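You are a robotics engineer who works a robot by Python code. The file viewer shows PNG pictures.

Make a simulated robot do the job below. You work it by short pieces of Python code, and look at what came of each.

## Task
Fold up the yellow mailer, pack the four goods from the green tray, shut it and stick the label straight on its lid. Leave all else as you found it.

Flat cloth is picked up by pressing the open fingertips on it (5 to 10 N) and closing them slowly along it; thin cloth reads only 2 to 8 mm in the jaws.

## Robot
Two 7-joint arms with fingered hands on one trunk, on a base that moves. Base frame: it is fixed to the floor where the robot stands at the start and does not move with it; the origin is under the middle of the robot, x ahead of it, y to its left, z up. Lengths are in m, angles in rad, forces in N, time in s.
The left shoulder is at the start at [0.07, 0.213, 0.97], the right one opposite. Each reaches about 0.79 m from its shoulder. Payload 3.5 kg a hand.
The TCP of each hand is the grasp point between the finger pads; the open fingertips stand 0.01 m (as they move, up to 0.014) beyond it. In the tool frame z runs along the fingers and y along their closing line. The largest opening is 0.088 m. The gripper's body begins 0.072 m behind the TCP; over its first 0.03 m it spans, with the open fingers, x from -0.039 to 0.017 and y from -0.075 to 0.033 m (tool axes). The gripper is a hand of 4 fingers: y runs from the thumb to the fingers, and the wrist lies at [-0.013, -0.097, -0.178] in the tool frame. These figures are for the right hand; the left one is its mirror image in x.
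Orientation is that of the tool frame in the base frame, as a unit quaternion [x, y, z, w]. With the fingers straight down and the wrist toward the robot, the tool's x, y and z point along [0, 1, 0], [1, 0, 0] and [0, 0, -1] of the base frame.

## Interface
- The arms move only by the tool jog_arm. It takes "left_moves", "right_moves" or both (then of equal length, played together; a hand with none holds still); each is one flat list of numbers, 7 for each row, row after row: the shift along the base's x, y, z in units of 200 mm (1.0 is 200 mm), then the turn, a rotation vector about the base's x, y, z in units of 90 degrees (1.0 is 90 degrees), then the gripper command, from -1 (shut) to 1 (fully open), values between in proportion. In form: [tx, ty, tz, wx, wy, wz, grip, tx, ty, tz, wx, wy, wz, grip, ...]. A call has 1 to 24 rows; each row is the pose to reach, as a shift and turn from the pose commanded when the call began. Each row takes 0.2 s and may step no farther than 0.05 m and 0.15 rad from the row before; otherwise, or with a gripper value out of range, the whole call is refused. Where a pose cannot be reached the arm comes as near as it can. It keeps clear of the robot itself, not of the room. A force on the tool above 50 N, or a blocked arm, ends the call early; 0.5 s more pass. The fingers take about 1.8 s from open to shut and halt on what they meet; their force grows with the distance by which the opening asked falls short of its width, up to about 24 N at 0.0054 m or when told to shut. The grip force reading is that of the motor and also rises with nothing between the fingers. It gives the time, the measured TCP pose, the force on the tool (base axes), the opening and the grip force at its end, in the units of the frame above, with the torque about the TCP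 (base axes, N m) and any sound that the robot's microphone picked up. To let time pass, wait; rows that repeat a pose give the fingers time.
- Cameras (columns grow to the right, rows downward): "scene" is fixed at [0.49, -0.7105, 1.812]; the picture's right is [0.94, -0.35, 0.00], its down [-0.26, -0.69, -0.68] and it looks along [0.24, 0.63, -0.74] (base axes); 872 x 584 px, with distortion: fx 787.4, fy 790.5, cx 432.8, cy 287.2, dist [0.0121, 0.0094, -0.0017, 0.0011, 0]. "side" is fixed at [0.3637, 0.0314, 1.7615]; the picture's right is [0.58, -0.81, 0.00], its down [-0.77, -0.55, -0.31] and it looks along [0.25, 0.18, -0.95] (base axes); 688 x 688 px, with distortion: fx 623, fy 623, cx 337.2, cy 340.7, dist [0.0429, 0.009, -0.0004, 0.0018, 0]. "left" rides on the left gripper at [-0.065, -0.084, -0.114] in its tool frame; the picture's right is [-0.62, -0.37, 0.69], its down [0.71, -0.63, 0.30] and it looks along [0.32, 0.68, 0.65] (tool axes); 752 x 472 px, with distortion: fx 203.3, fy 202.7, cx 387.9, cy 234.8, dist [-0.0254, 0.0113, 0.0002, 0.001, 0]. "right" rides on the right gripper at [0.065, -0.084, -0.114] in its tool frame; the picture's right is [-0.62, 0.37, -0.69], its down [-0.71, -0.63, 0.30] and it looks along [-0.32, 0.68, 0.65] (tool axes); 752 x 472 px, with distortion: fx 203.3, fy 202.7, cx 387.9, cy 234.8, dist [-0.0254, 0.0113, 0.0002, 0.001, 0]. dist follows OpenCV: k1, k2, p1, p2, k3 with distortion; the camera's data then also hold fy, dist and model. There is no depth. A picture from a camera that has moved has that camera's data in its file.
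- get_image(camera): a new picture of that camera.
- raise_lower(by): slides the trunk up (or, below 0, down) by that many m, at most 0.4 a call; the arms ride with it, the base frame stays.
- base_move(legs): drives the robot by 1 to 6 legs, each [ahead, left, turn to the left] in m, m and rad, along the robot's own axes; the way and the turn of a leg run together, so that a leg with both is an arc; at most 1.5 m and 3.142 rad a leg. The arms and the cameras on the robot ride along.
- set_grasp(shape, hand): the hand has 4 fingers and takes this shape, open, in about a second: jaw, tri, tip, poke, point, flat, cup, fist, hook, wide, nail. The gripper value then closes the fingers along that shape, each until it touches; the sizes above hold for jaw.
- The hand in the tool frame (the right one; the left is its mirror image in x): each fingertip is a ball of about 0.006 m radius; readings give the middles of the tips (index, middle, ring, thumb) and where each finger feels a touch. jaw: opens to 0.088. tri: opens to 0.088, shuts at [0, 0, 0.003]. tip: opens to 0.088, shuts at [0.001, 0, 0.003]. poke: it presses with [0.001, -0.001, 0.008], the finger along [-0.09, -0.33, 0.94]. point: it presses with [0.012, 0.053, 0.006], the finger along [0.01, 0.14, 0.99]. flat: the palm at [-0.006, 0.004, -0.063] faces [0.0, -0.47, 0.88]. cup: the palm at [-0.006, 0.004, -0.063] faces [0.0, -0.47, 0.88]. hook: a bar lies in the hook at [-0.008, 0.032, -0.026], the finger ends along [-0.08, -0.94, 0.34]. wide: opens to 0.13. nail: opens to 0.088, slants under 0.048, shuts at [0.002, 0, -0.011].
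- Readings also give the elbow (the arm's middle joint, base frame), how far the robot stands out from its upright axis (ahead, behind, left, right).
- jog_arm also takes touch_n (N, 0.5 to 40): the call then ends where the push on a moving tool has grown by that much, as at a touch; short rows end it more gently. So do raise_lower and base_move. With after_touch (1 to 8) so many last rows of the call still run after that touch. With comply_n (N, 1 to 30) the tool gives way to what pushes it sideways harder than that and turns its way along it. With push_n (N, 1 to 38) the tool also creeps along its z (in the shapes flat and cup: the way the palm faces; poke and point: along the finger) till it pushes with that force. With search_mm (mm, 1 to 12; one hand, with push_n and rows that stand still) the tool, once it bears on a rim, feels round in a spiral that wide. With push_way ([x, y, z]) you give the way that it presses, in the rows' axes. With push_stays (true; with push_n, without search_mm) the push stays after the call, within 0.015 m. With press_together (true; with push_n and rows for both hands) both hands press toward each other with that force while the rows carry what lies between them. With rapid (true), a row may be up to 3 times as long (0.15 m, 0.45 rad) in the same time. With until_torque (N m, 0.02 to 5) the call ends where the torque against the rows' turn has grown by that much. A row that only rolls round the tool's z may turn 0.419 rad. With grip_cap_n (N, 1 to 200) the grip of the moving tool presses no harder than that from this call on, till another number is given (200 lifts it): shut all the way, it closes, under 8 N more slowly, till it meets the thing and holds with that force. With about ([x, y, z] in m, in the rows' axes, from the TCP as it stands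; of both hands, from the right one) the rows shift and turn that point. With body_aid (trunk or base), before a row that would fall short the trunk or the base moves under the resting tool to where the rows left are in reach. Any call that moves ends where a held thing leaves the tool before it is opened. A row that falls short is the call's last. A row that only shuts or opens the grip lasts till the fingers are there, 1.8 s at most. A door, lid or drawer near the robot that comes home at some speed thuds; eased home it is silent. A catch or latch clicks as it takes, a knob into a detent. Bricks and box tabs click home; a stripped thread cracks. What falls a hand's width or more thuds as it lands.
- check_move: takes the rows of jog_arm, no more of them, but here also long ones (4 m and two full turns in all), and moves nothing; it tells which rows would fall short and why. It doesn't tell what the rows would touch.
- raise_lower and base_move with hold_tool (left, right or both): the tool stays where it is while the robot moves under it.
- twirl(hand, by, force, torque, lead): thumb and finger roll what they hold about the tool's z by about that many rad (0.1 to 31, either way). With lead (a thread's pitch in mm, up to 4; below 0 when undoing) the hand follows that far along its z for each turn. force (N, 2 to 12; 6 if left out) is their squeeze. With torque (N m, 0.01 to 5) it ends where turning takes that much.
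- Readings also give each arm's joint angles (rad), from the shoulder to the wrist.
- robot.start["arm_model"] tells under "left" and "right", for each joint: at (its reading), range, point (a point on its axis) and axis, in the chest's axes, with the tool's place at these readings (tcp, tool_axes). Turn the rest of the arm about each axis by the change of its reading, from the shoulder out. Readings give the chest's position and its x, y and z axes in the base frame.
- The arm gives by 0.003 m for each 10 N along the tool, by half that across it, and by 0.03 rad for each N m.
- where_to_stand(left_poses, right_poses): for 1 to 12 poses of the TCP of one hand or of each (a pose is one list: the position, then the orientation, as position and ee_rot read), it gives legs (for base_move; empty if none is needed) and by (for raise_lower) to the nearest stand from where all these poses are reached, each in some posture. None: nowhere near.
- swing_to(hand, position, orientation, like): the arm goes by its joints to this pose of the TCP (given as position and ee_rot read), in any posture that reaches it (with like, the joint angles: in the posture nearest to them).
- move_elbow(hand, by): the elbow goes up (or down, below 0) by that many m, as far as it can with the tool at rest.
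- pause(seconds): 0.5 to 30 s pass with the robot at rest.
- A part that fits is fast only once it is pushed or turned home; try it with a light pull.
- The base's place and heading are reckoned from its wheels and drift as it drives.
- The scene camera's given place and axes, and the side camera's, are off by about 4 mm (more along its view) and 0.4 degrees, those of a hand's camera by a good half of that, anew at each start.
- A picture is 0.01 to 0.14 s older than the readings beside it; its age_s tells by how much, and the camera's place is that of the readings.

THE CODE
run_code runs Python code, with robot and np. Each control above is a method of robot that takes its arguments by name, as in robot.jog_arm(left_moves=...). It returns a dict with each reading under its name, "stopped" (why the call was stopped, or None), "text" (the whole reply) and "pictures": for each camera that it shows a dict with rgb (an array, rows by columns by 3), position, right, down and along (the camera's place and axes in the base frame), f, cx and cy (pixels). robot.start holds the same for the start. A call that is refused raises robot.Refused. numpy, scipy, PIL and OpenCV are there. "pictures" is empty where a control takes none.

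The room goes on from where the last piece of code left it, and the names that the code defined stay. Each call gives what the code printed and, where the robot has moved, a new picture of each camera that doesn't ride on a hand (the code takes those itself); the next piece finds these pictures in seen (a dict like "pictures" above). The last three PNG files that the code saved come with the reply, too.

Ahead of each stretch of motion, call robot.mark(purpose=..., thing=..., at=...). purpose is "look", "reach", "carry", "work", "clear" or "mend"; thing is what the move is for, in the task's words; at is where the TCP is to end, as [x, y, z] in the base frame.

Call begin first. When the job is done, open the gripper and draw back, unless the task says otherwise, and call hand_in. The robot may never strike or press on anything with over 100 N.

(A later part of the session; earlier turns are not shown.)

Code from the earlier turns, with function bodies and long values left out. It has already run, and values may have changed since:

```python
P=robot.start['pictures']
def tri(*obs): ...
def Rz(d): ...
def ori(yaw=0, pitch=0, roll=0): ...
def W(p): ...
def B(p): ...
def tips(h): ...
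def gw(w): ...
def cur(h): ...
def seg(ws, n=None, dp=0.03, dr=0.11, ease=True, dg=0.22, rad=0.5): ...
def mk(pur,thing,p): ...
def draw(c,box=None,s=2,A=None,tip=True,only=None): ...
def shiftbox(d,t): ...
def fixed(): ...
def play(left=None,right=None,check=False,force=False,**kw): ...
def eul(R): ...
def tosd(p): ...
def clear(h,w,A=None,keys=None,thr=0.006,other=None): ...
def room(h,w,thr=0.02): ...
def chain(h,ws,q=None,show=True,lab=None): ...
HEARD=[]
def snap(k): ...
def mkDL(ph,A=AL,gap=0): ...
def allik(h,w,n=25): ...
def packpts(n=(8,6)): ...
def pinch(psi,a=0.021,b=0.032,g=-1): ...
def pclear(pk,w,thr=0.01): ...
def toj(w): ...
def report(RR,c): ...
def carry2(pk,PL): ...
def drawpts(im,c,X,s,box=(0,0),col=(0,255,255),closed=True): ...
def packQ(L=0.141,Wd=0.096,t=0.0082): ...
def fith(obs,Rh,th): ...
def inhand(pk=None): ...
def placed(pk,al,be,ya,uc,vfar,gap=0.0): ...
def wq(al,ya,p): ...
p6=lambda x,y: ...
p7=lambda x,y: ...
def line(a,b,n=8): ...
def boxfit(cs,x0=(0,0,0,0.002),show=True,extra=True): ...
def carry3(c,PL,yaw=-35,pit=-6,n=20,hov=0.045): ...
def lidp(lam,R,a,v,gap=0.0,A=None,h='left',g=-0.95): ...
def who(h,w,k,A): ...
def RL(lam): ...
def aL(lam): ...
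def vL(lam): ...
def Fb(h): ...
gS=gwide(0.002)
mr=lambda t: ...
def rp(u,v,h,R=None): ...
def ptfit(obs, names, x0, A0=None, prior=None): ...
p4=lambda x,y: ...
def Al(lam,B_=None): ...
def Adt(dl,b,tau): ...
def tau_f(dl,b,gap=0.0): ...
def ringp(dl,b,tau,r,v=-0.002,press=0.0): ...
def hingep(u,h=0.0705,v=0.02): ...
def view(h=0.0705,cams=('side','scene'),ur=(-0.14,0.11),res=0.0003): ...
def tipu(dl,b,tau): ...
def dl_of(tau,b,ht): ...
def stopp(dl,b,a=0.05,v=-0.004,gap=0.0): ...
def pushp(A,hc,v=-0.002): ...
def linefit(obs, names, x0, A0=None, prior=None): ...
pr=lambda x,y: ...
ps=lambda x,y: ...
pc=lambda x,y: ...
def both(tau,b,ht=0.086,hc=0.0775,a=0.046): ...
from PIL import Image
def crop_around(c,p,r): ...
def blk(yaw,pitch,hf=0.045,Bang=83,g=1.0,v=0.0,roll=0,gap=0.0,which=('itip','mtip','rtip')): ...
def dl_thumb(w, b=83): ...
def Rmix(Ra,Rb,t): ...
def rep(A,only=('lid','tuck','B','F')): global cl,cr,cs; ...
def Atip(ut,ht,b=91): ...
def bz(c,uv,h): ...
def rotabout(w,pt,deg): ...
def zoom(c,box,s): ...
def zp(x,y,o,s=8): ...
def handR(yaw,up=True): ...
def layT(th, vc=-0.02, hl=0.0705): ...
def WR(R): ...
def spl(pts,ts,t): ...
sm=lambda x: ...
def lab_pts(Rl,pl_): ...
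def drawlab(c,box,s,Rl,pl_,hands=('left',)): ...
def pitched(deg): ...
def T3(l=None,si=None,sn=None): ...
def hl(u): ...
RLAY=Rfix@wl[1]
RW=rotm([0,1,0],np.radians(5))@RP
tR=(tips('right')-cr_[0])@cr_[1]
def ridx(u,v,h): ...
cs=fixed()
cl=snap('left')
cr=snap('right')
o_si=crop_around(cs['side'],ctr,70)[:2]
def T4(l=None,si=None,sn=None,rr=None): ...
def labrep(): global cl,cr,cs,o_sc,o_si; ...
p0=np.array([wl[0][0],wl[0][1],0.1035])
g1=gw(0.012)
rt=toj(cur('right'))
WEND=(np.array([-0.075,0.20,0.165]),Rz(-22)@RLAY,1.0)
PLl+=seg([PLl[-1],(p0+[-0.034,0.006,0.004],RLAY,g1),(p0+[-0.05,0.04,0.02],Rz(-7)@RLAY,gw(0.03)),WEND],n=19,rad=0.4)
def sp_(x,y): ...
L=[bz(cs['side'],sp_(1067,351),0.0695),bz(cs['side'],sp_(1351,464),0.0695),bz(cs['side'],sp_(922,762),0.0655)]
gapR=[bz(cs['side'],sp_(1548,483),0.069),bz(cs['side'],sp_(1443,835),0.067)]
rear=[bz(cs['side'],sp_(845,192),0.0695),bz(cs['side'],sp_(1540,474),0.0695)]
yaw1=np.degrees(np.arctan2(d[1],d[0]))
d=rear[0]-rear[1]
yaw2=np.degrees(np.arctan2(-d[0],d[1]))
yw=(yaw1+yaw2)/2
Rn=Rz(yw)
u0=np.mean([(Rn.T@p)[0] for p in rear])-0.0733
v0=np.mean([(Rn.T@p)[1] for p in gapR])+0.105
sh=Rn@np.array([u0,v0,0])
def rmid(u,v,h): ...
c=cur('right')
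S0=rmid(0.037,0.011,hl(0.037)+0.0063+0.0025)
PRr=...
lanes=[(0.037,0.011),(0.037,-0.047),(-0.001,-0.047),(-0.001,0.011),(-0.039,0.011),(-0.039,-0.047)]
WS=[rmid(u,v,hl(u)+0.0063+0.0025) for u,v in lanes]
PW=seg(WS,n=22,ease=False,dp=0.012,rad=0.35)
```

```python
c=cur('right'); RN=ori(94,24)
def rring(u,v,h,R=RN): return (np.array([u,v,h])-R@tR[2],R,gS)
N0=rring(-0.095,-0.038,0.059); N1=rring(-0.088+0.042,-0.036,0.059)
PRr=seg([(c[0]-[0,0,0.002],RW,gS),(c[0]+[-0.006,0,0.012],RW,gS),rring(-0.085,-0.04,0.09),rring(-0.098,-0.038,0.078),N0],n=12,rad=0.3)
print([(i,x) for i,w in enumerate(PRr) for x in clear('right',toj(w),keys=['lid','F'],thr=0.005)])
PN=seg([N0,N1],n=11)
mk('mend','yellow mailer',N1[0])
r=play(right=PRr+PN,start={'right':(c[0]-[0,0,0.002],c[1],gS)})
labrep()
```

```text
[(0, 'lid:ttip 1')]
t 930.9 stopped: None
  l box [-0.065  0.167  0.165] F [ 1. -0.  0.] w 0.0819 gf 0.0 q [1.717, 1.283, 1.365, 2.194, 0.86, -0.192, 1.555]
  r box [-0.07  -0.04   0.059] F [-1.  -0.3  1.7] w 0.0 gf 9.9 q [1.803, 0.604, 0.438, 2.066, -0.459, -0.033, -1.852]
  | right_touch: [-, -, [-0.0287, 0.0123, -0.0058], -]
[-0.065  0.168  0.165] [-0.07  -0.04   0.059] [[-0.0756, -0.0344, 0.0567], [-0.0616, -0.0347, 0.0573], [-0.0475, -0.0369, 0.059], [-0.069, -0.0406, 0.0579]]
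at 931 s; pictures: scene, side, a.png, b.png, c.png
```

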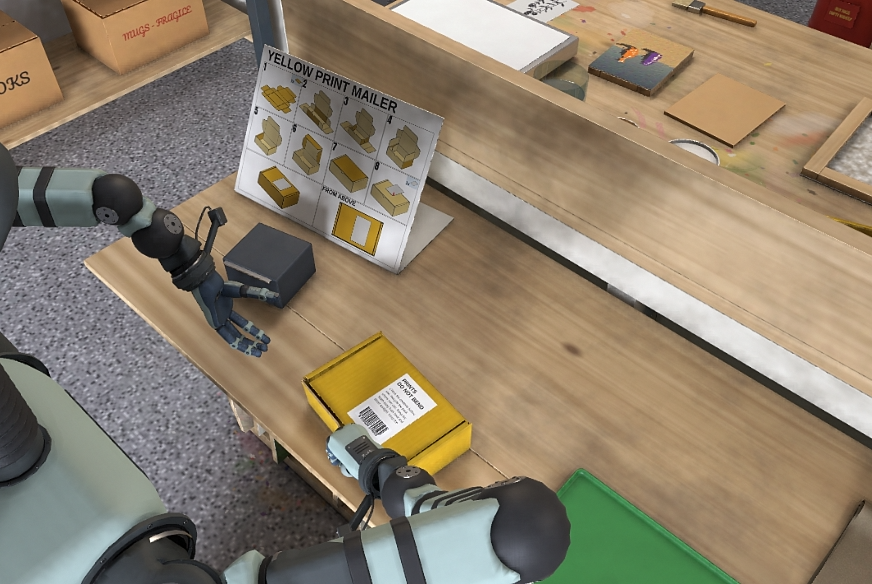

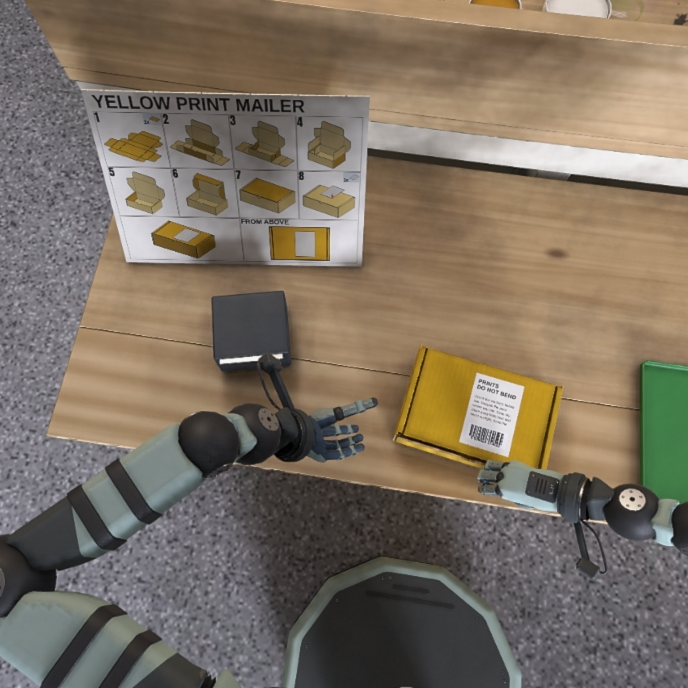

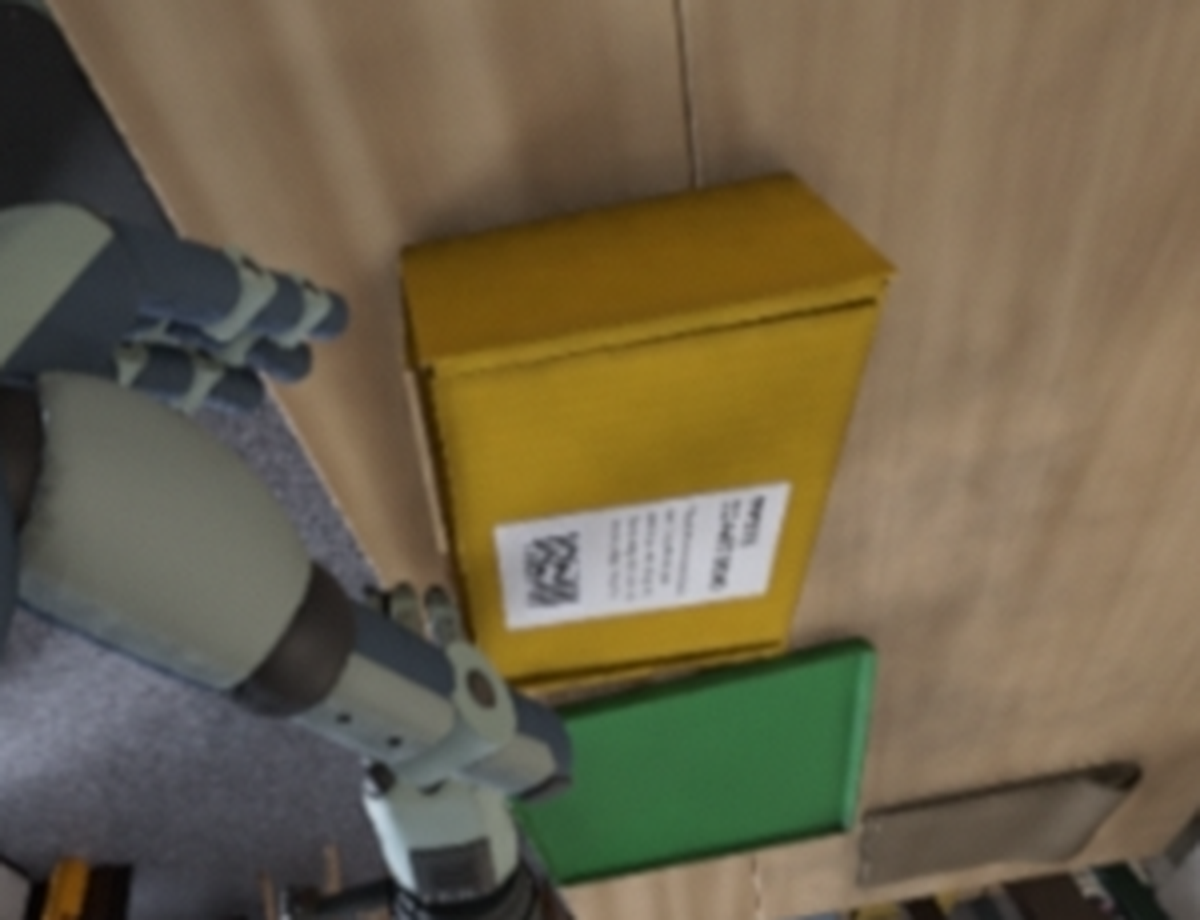

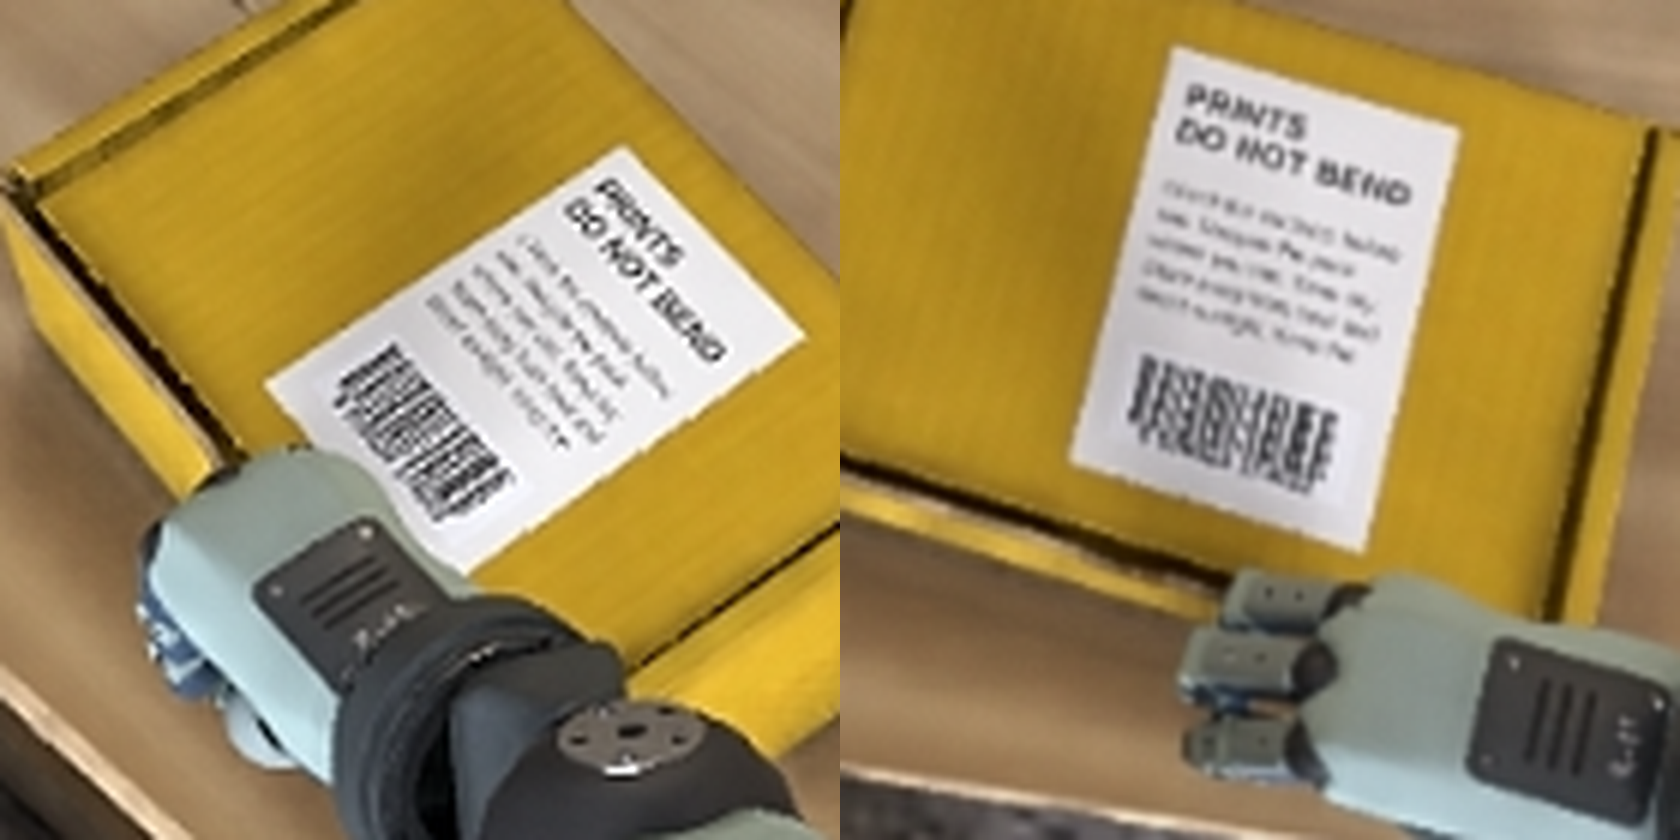

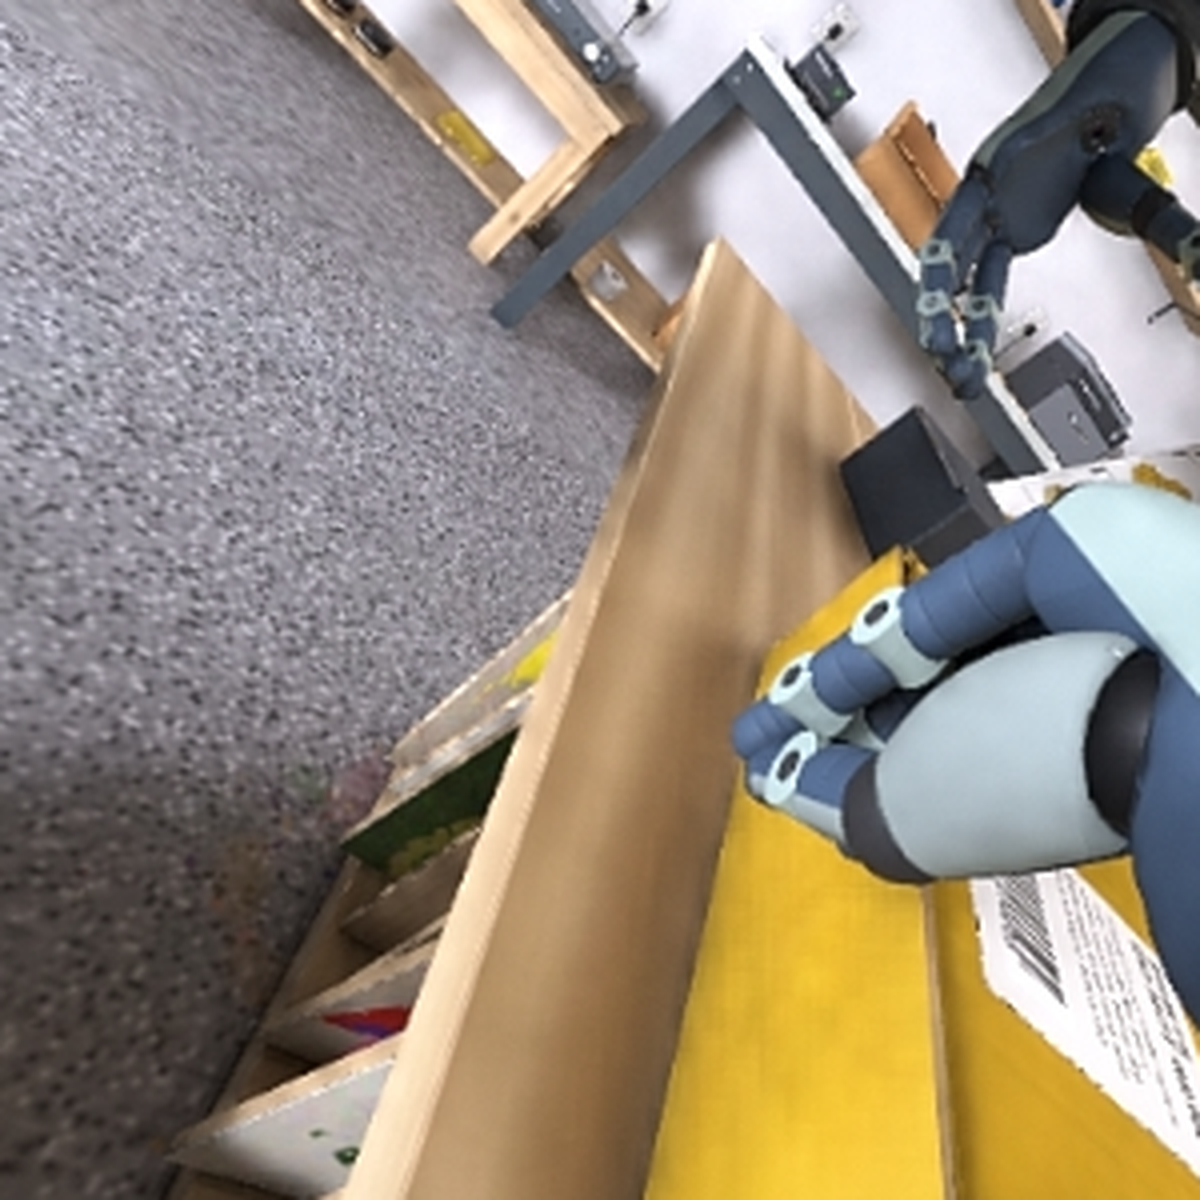

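```python
c=cur('right')
REND=(np.array([-0.085,-0.215,0.185]),ori(80,24),1.0)
PRr=seg([(c[0],RN,gS),(c[0]+[-0.018,-0.004,0.006],RN,gS),(c[0]+[-0.026,-0.04,0.055],RN,gS+0.15),REND],n=15,rad=0.4)
mk('clear','yellow mailer',REND[0])
r=play(right=PRr)
cs=fixed(); cl=snap('left'); cr=snap('right')
ctr=np.array([0.04,0,0.05])
Image.fromarray(np.hstack([zoom(cs[k],crop_around(cs[k],ctr,110),4) for k in('scene','side')])).save('a.png')
Image.fromarray(zoom(cr,(0,0,752,472),2)).save('b.png')
print(list(P.keys()),list(robot.start['pictures'].keys()) if 'pictures' in robot.start else None, HEARD[-5:])
s0=robot.start['pictures']
Image.fromarray(np.vstack([np.hstack([s0['side']['rgb'],cs['side']['rgb']]),np.hstack([s0['scene']['rgb'][:,92:780],cs['scene']['rgb'][:,92:780]])])).save('c.png')
```

```text
t 934.4 stopped: None
  l box [-0.065  0.167  0.165] F [ 0.2 -0.   0. ] w 0.0819 gf 0.0 q [1.669, 1.283, 1.417, 2.189, 0.874, -0.188, 1.548]
  r box [-0.084 -0.214  0.185] F [-0.5 -0.4  0.1] w 0.0612 gf 0.0 q [2.936, 0.892, -0.609, 2.468, -0.457, -0.349, -1.876]
['scene', 'right', 'left', 'side'] ['scene', 'right', 'left', 'side'] []
at 935 s; pictures: scene, side, a.png, b.png, c.png
```

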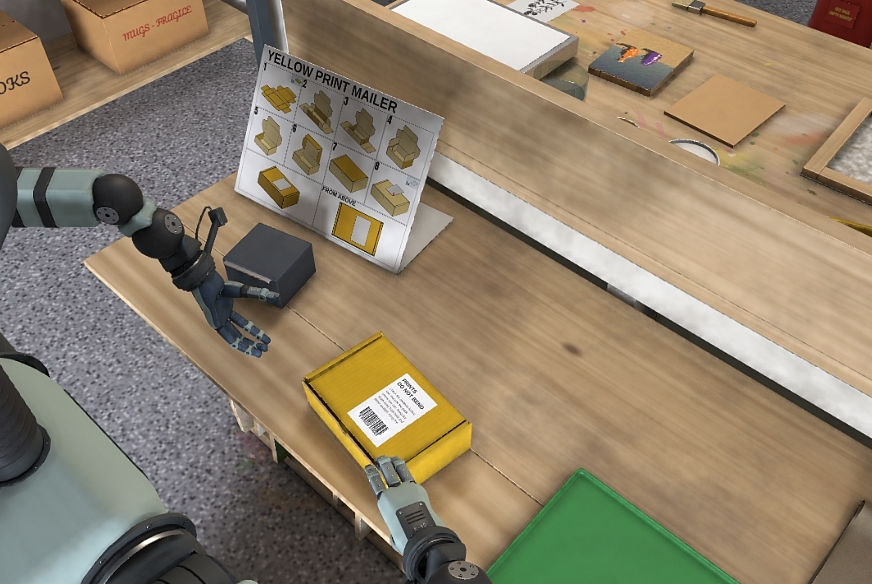

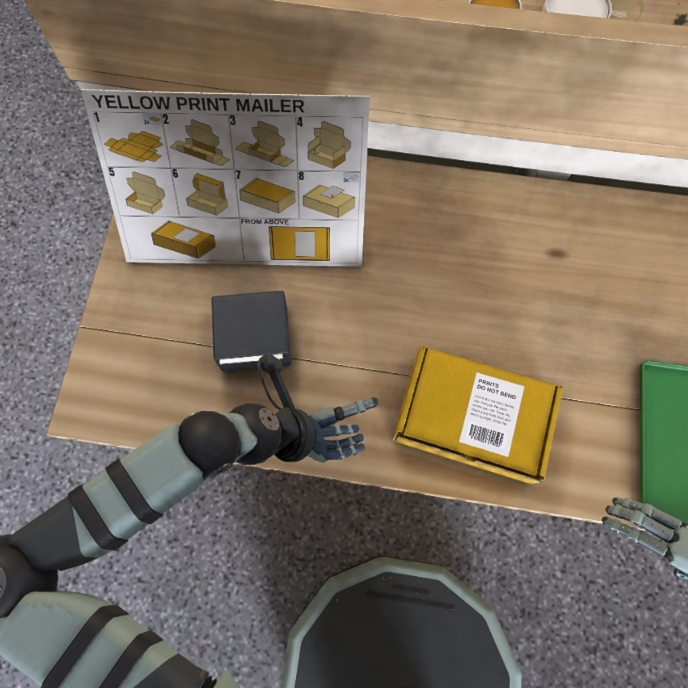

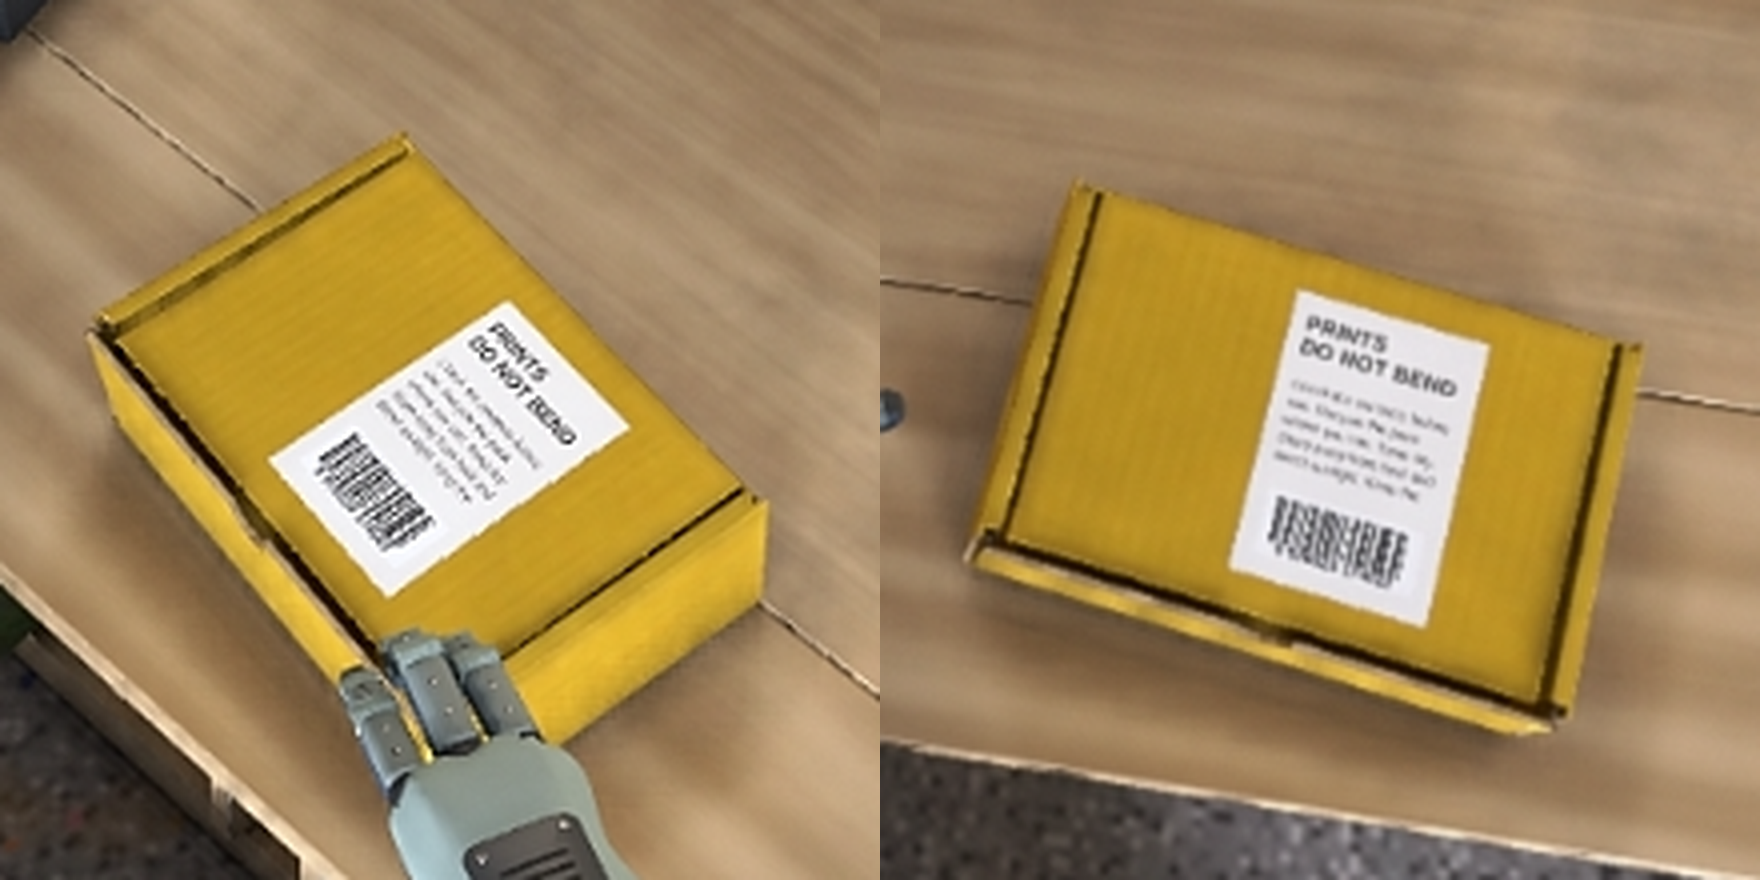

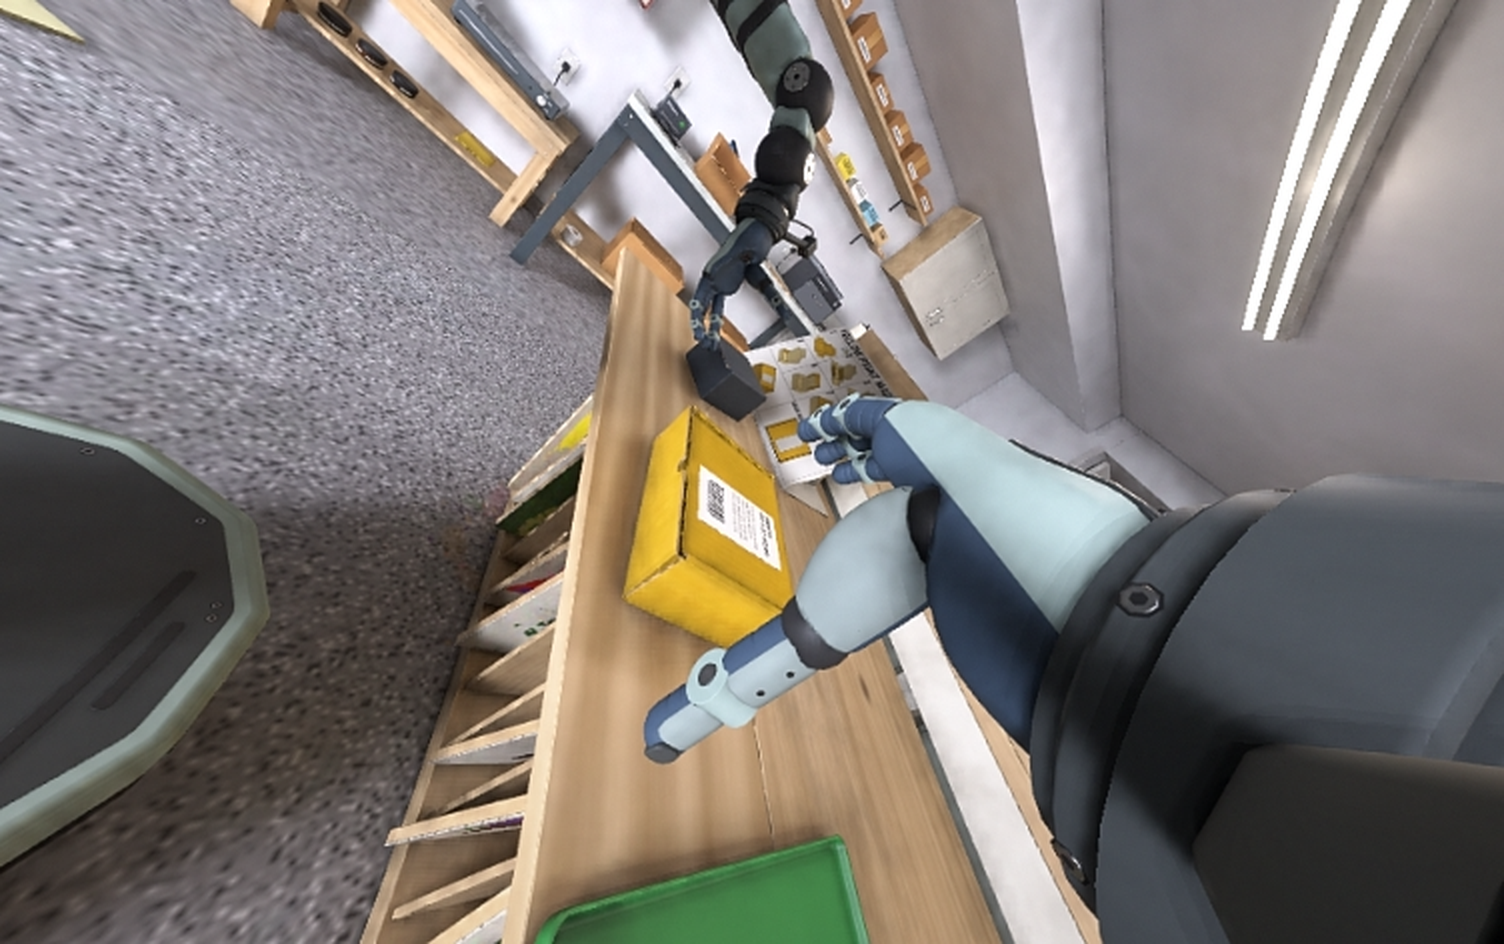

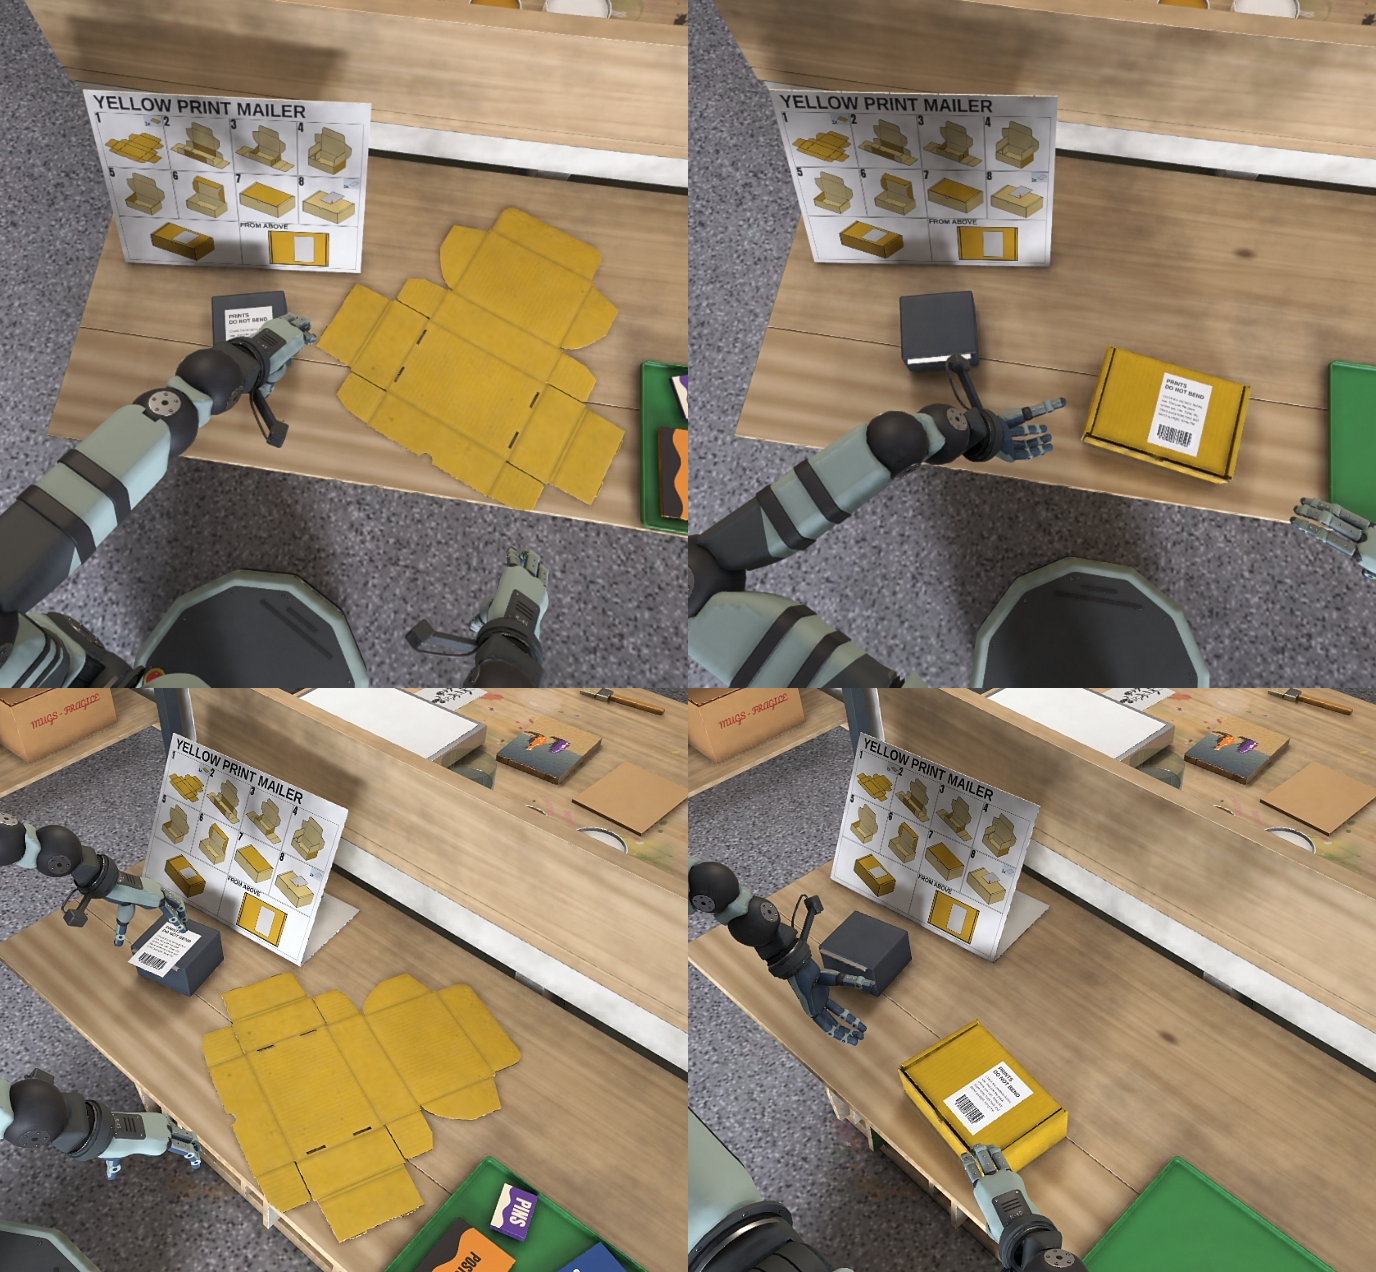

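```python
ob_sc=crop_around(cs['scene'],ctr,110)[:2]; ob_si=crop_around(cs['side'],ctr,110)[:2]
def T2(si,sn): return B(tri((cs['side'],zp(si[0]-880,si[1],ob_si,4)),(cs['scene'],zp(*sn,ob_sc,4)))[0])
Lc=np.array([T2((1297,290),(508,300)),T2((1490,345),(630,428)),T2((1427,628),(387,598)),T2((1228,569),(268,459))]); print(Lc.round(4))
d=Lc[0]+Lc[1]-Lc[2]-Lc[3]; print('label yaw',np.degrees(np.arctan2(d[1],d[0])).round(2),'slope',np.degrees(np.arcsin(d[2]/np.linalg.norm(d))).round(2))
def S1(x,y,h): return bz(cs['side'],zp(x-880,y,ob_si,4),h)
for a,b in(((1098,196),(1008,532)),((1618,348),(1546,698))):
    d=S1(*a,0.069)-S1(*b,0.067); print('lid side yaw',np.degrees(np.arctan2(d[1],d[0])).round(2))
d=S1(1103,192,0.0695)-S1(1612,343,0.0695); print('hinge yaw',np.degrees(np.arctan2(-d[0],d[1])).round(2))
print('front corners from bench edge',[round(float(tosd(W(S1(*p,0.0)))[1]),3) for p in((972,560),(1522,736))])
```

```text
[[ 0.09   0.032  0.069]
 [ 0.097 -0.044  0.07 ]
 [-0.017 -0.055  0.067]
 [-0.025  0.021  0.067]]
label yaw 5.55 slope 1.31
lid side yaw 5.9
lid side yaw 5.45
hinge yaw 5.05
front corners from bench edge [0.078, 0.044]
at 935 s; pictures: none, as the robot has not moved
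```

Request:
hand_in()

```text
Handed in.
```

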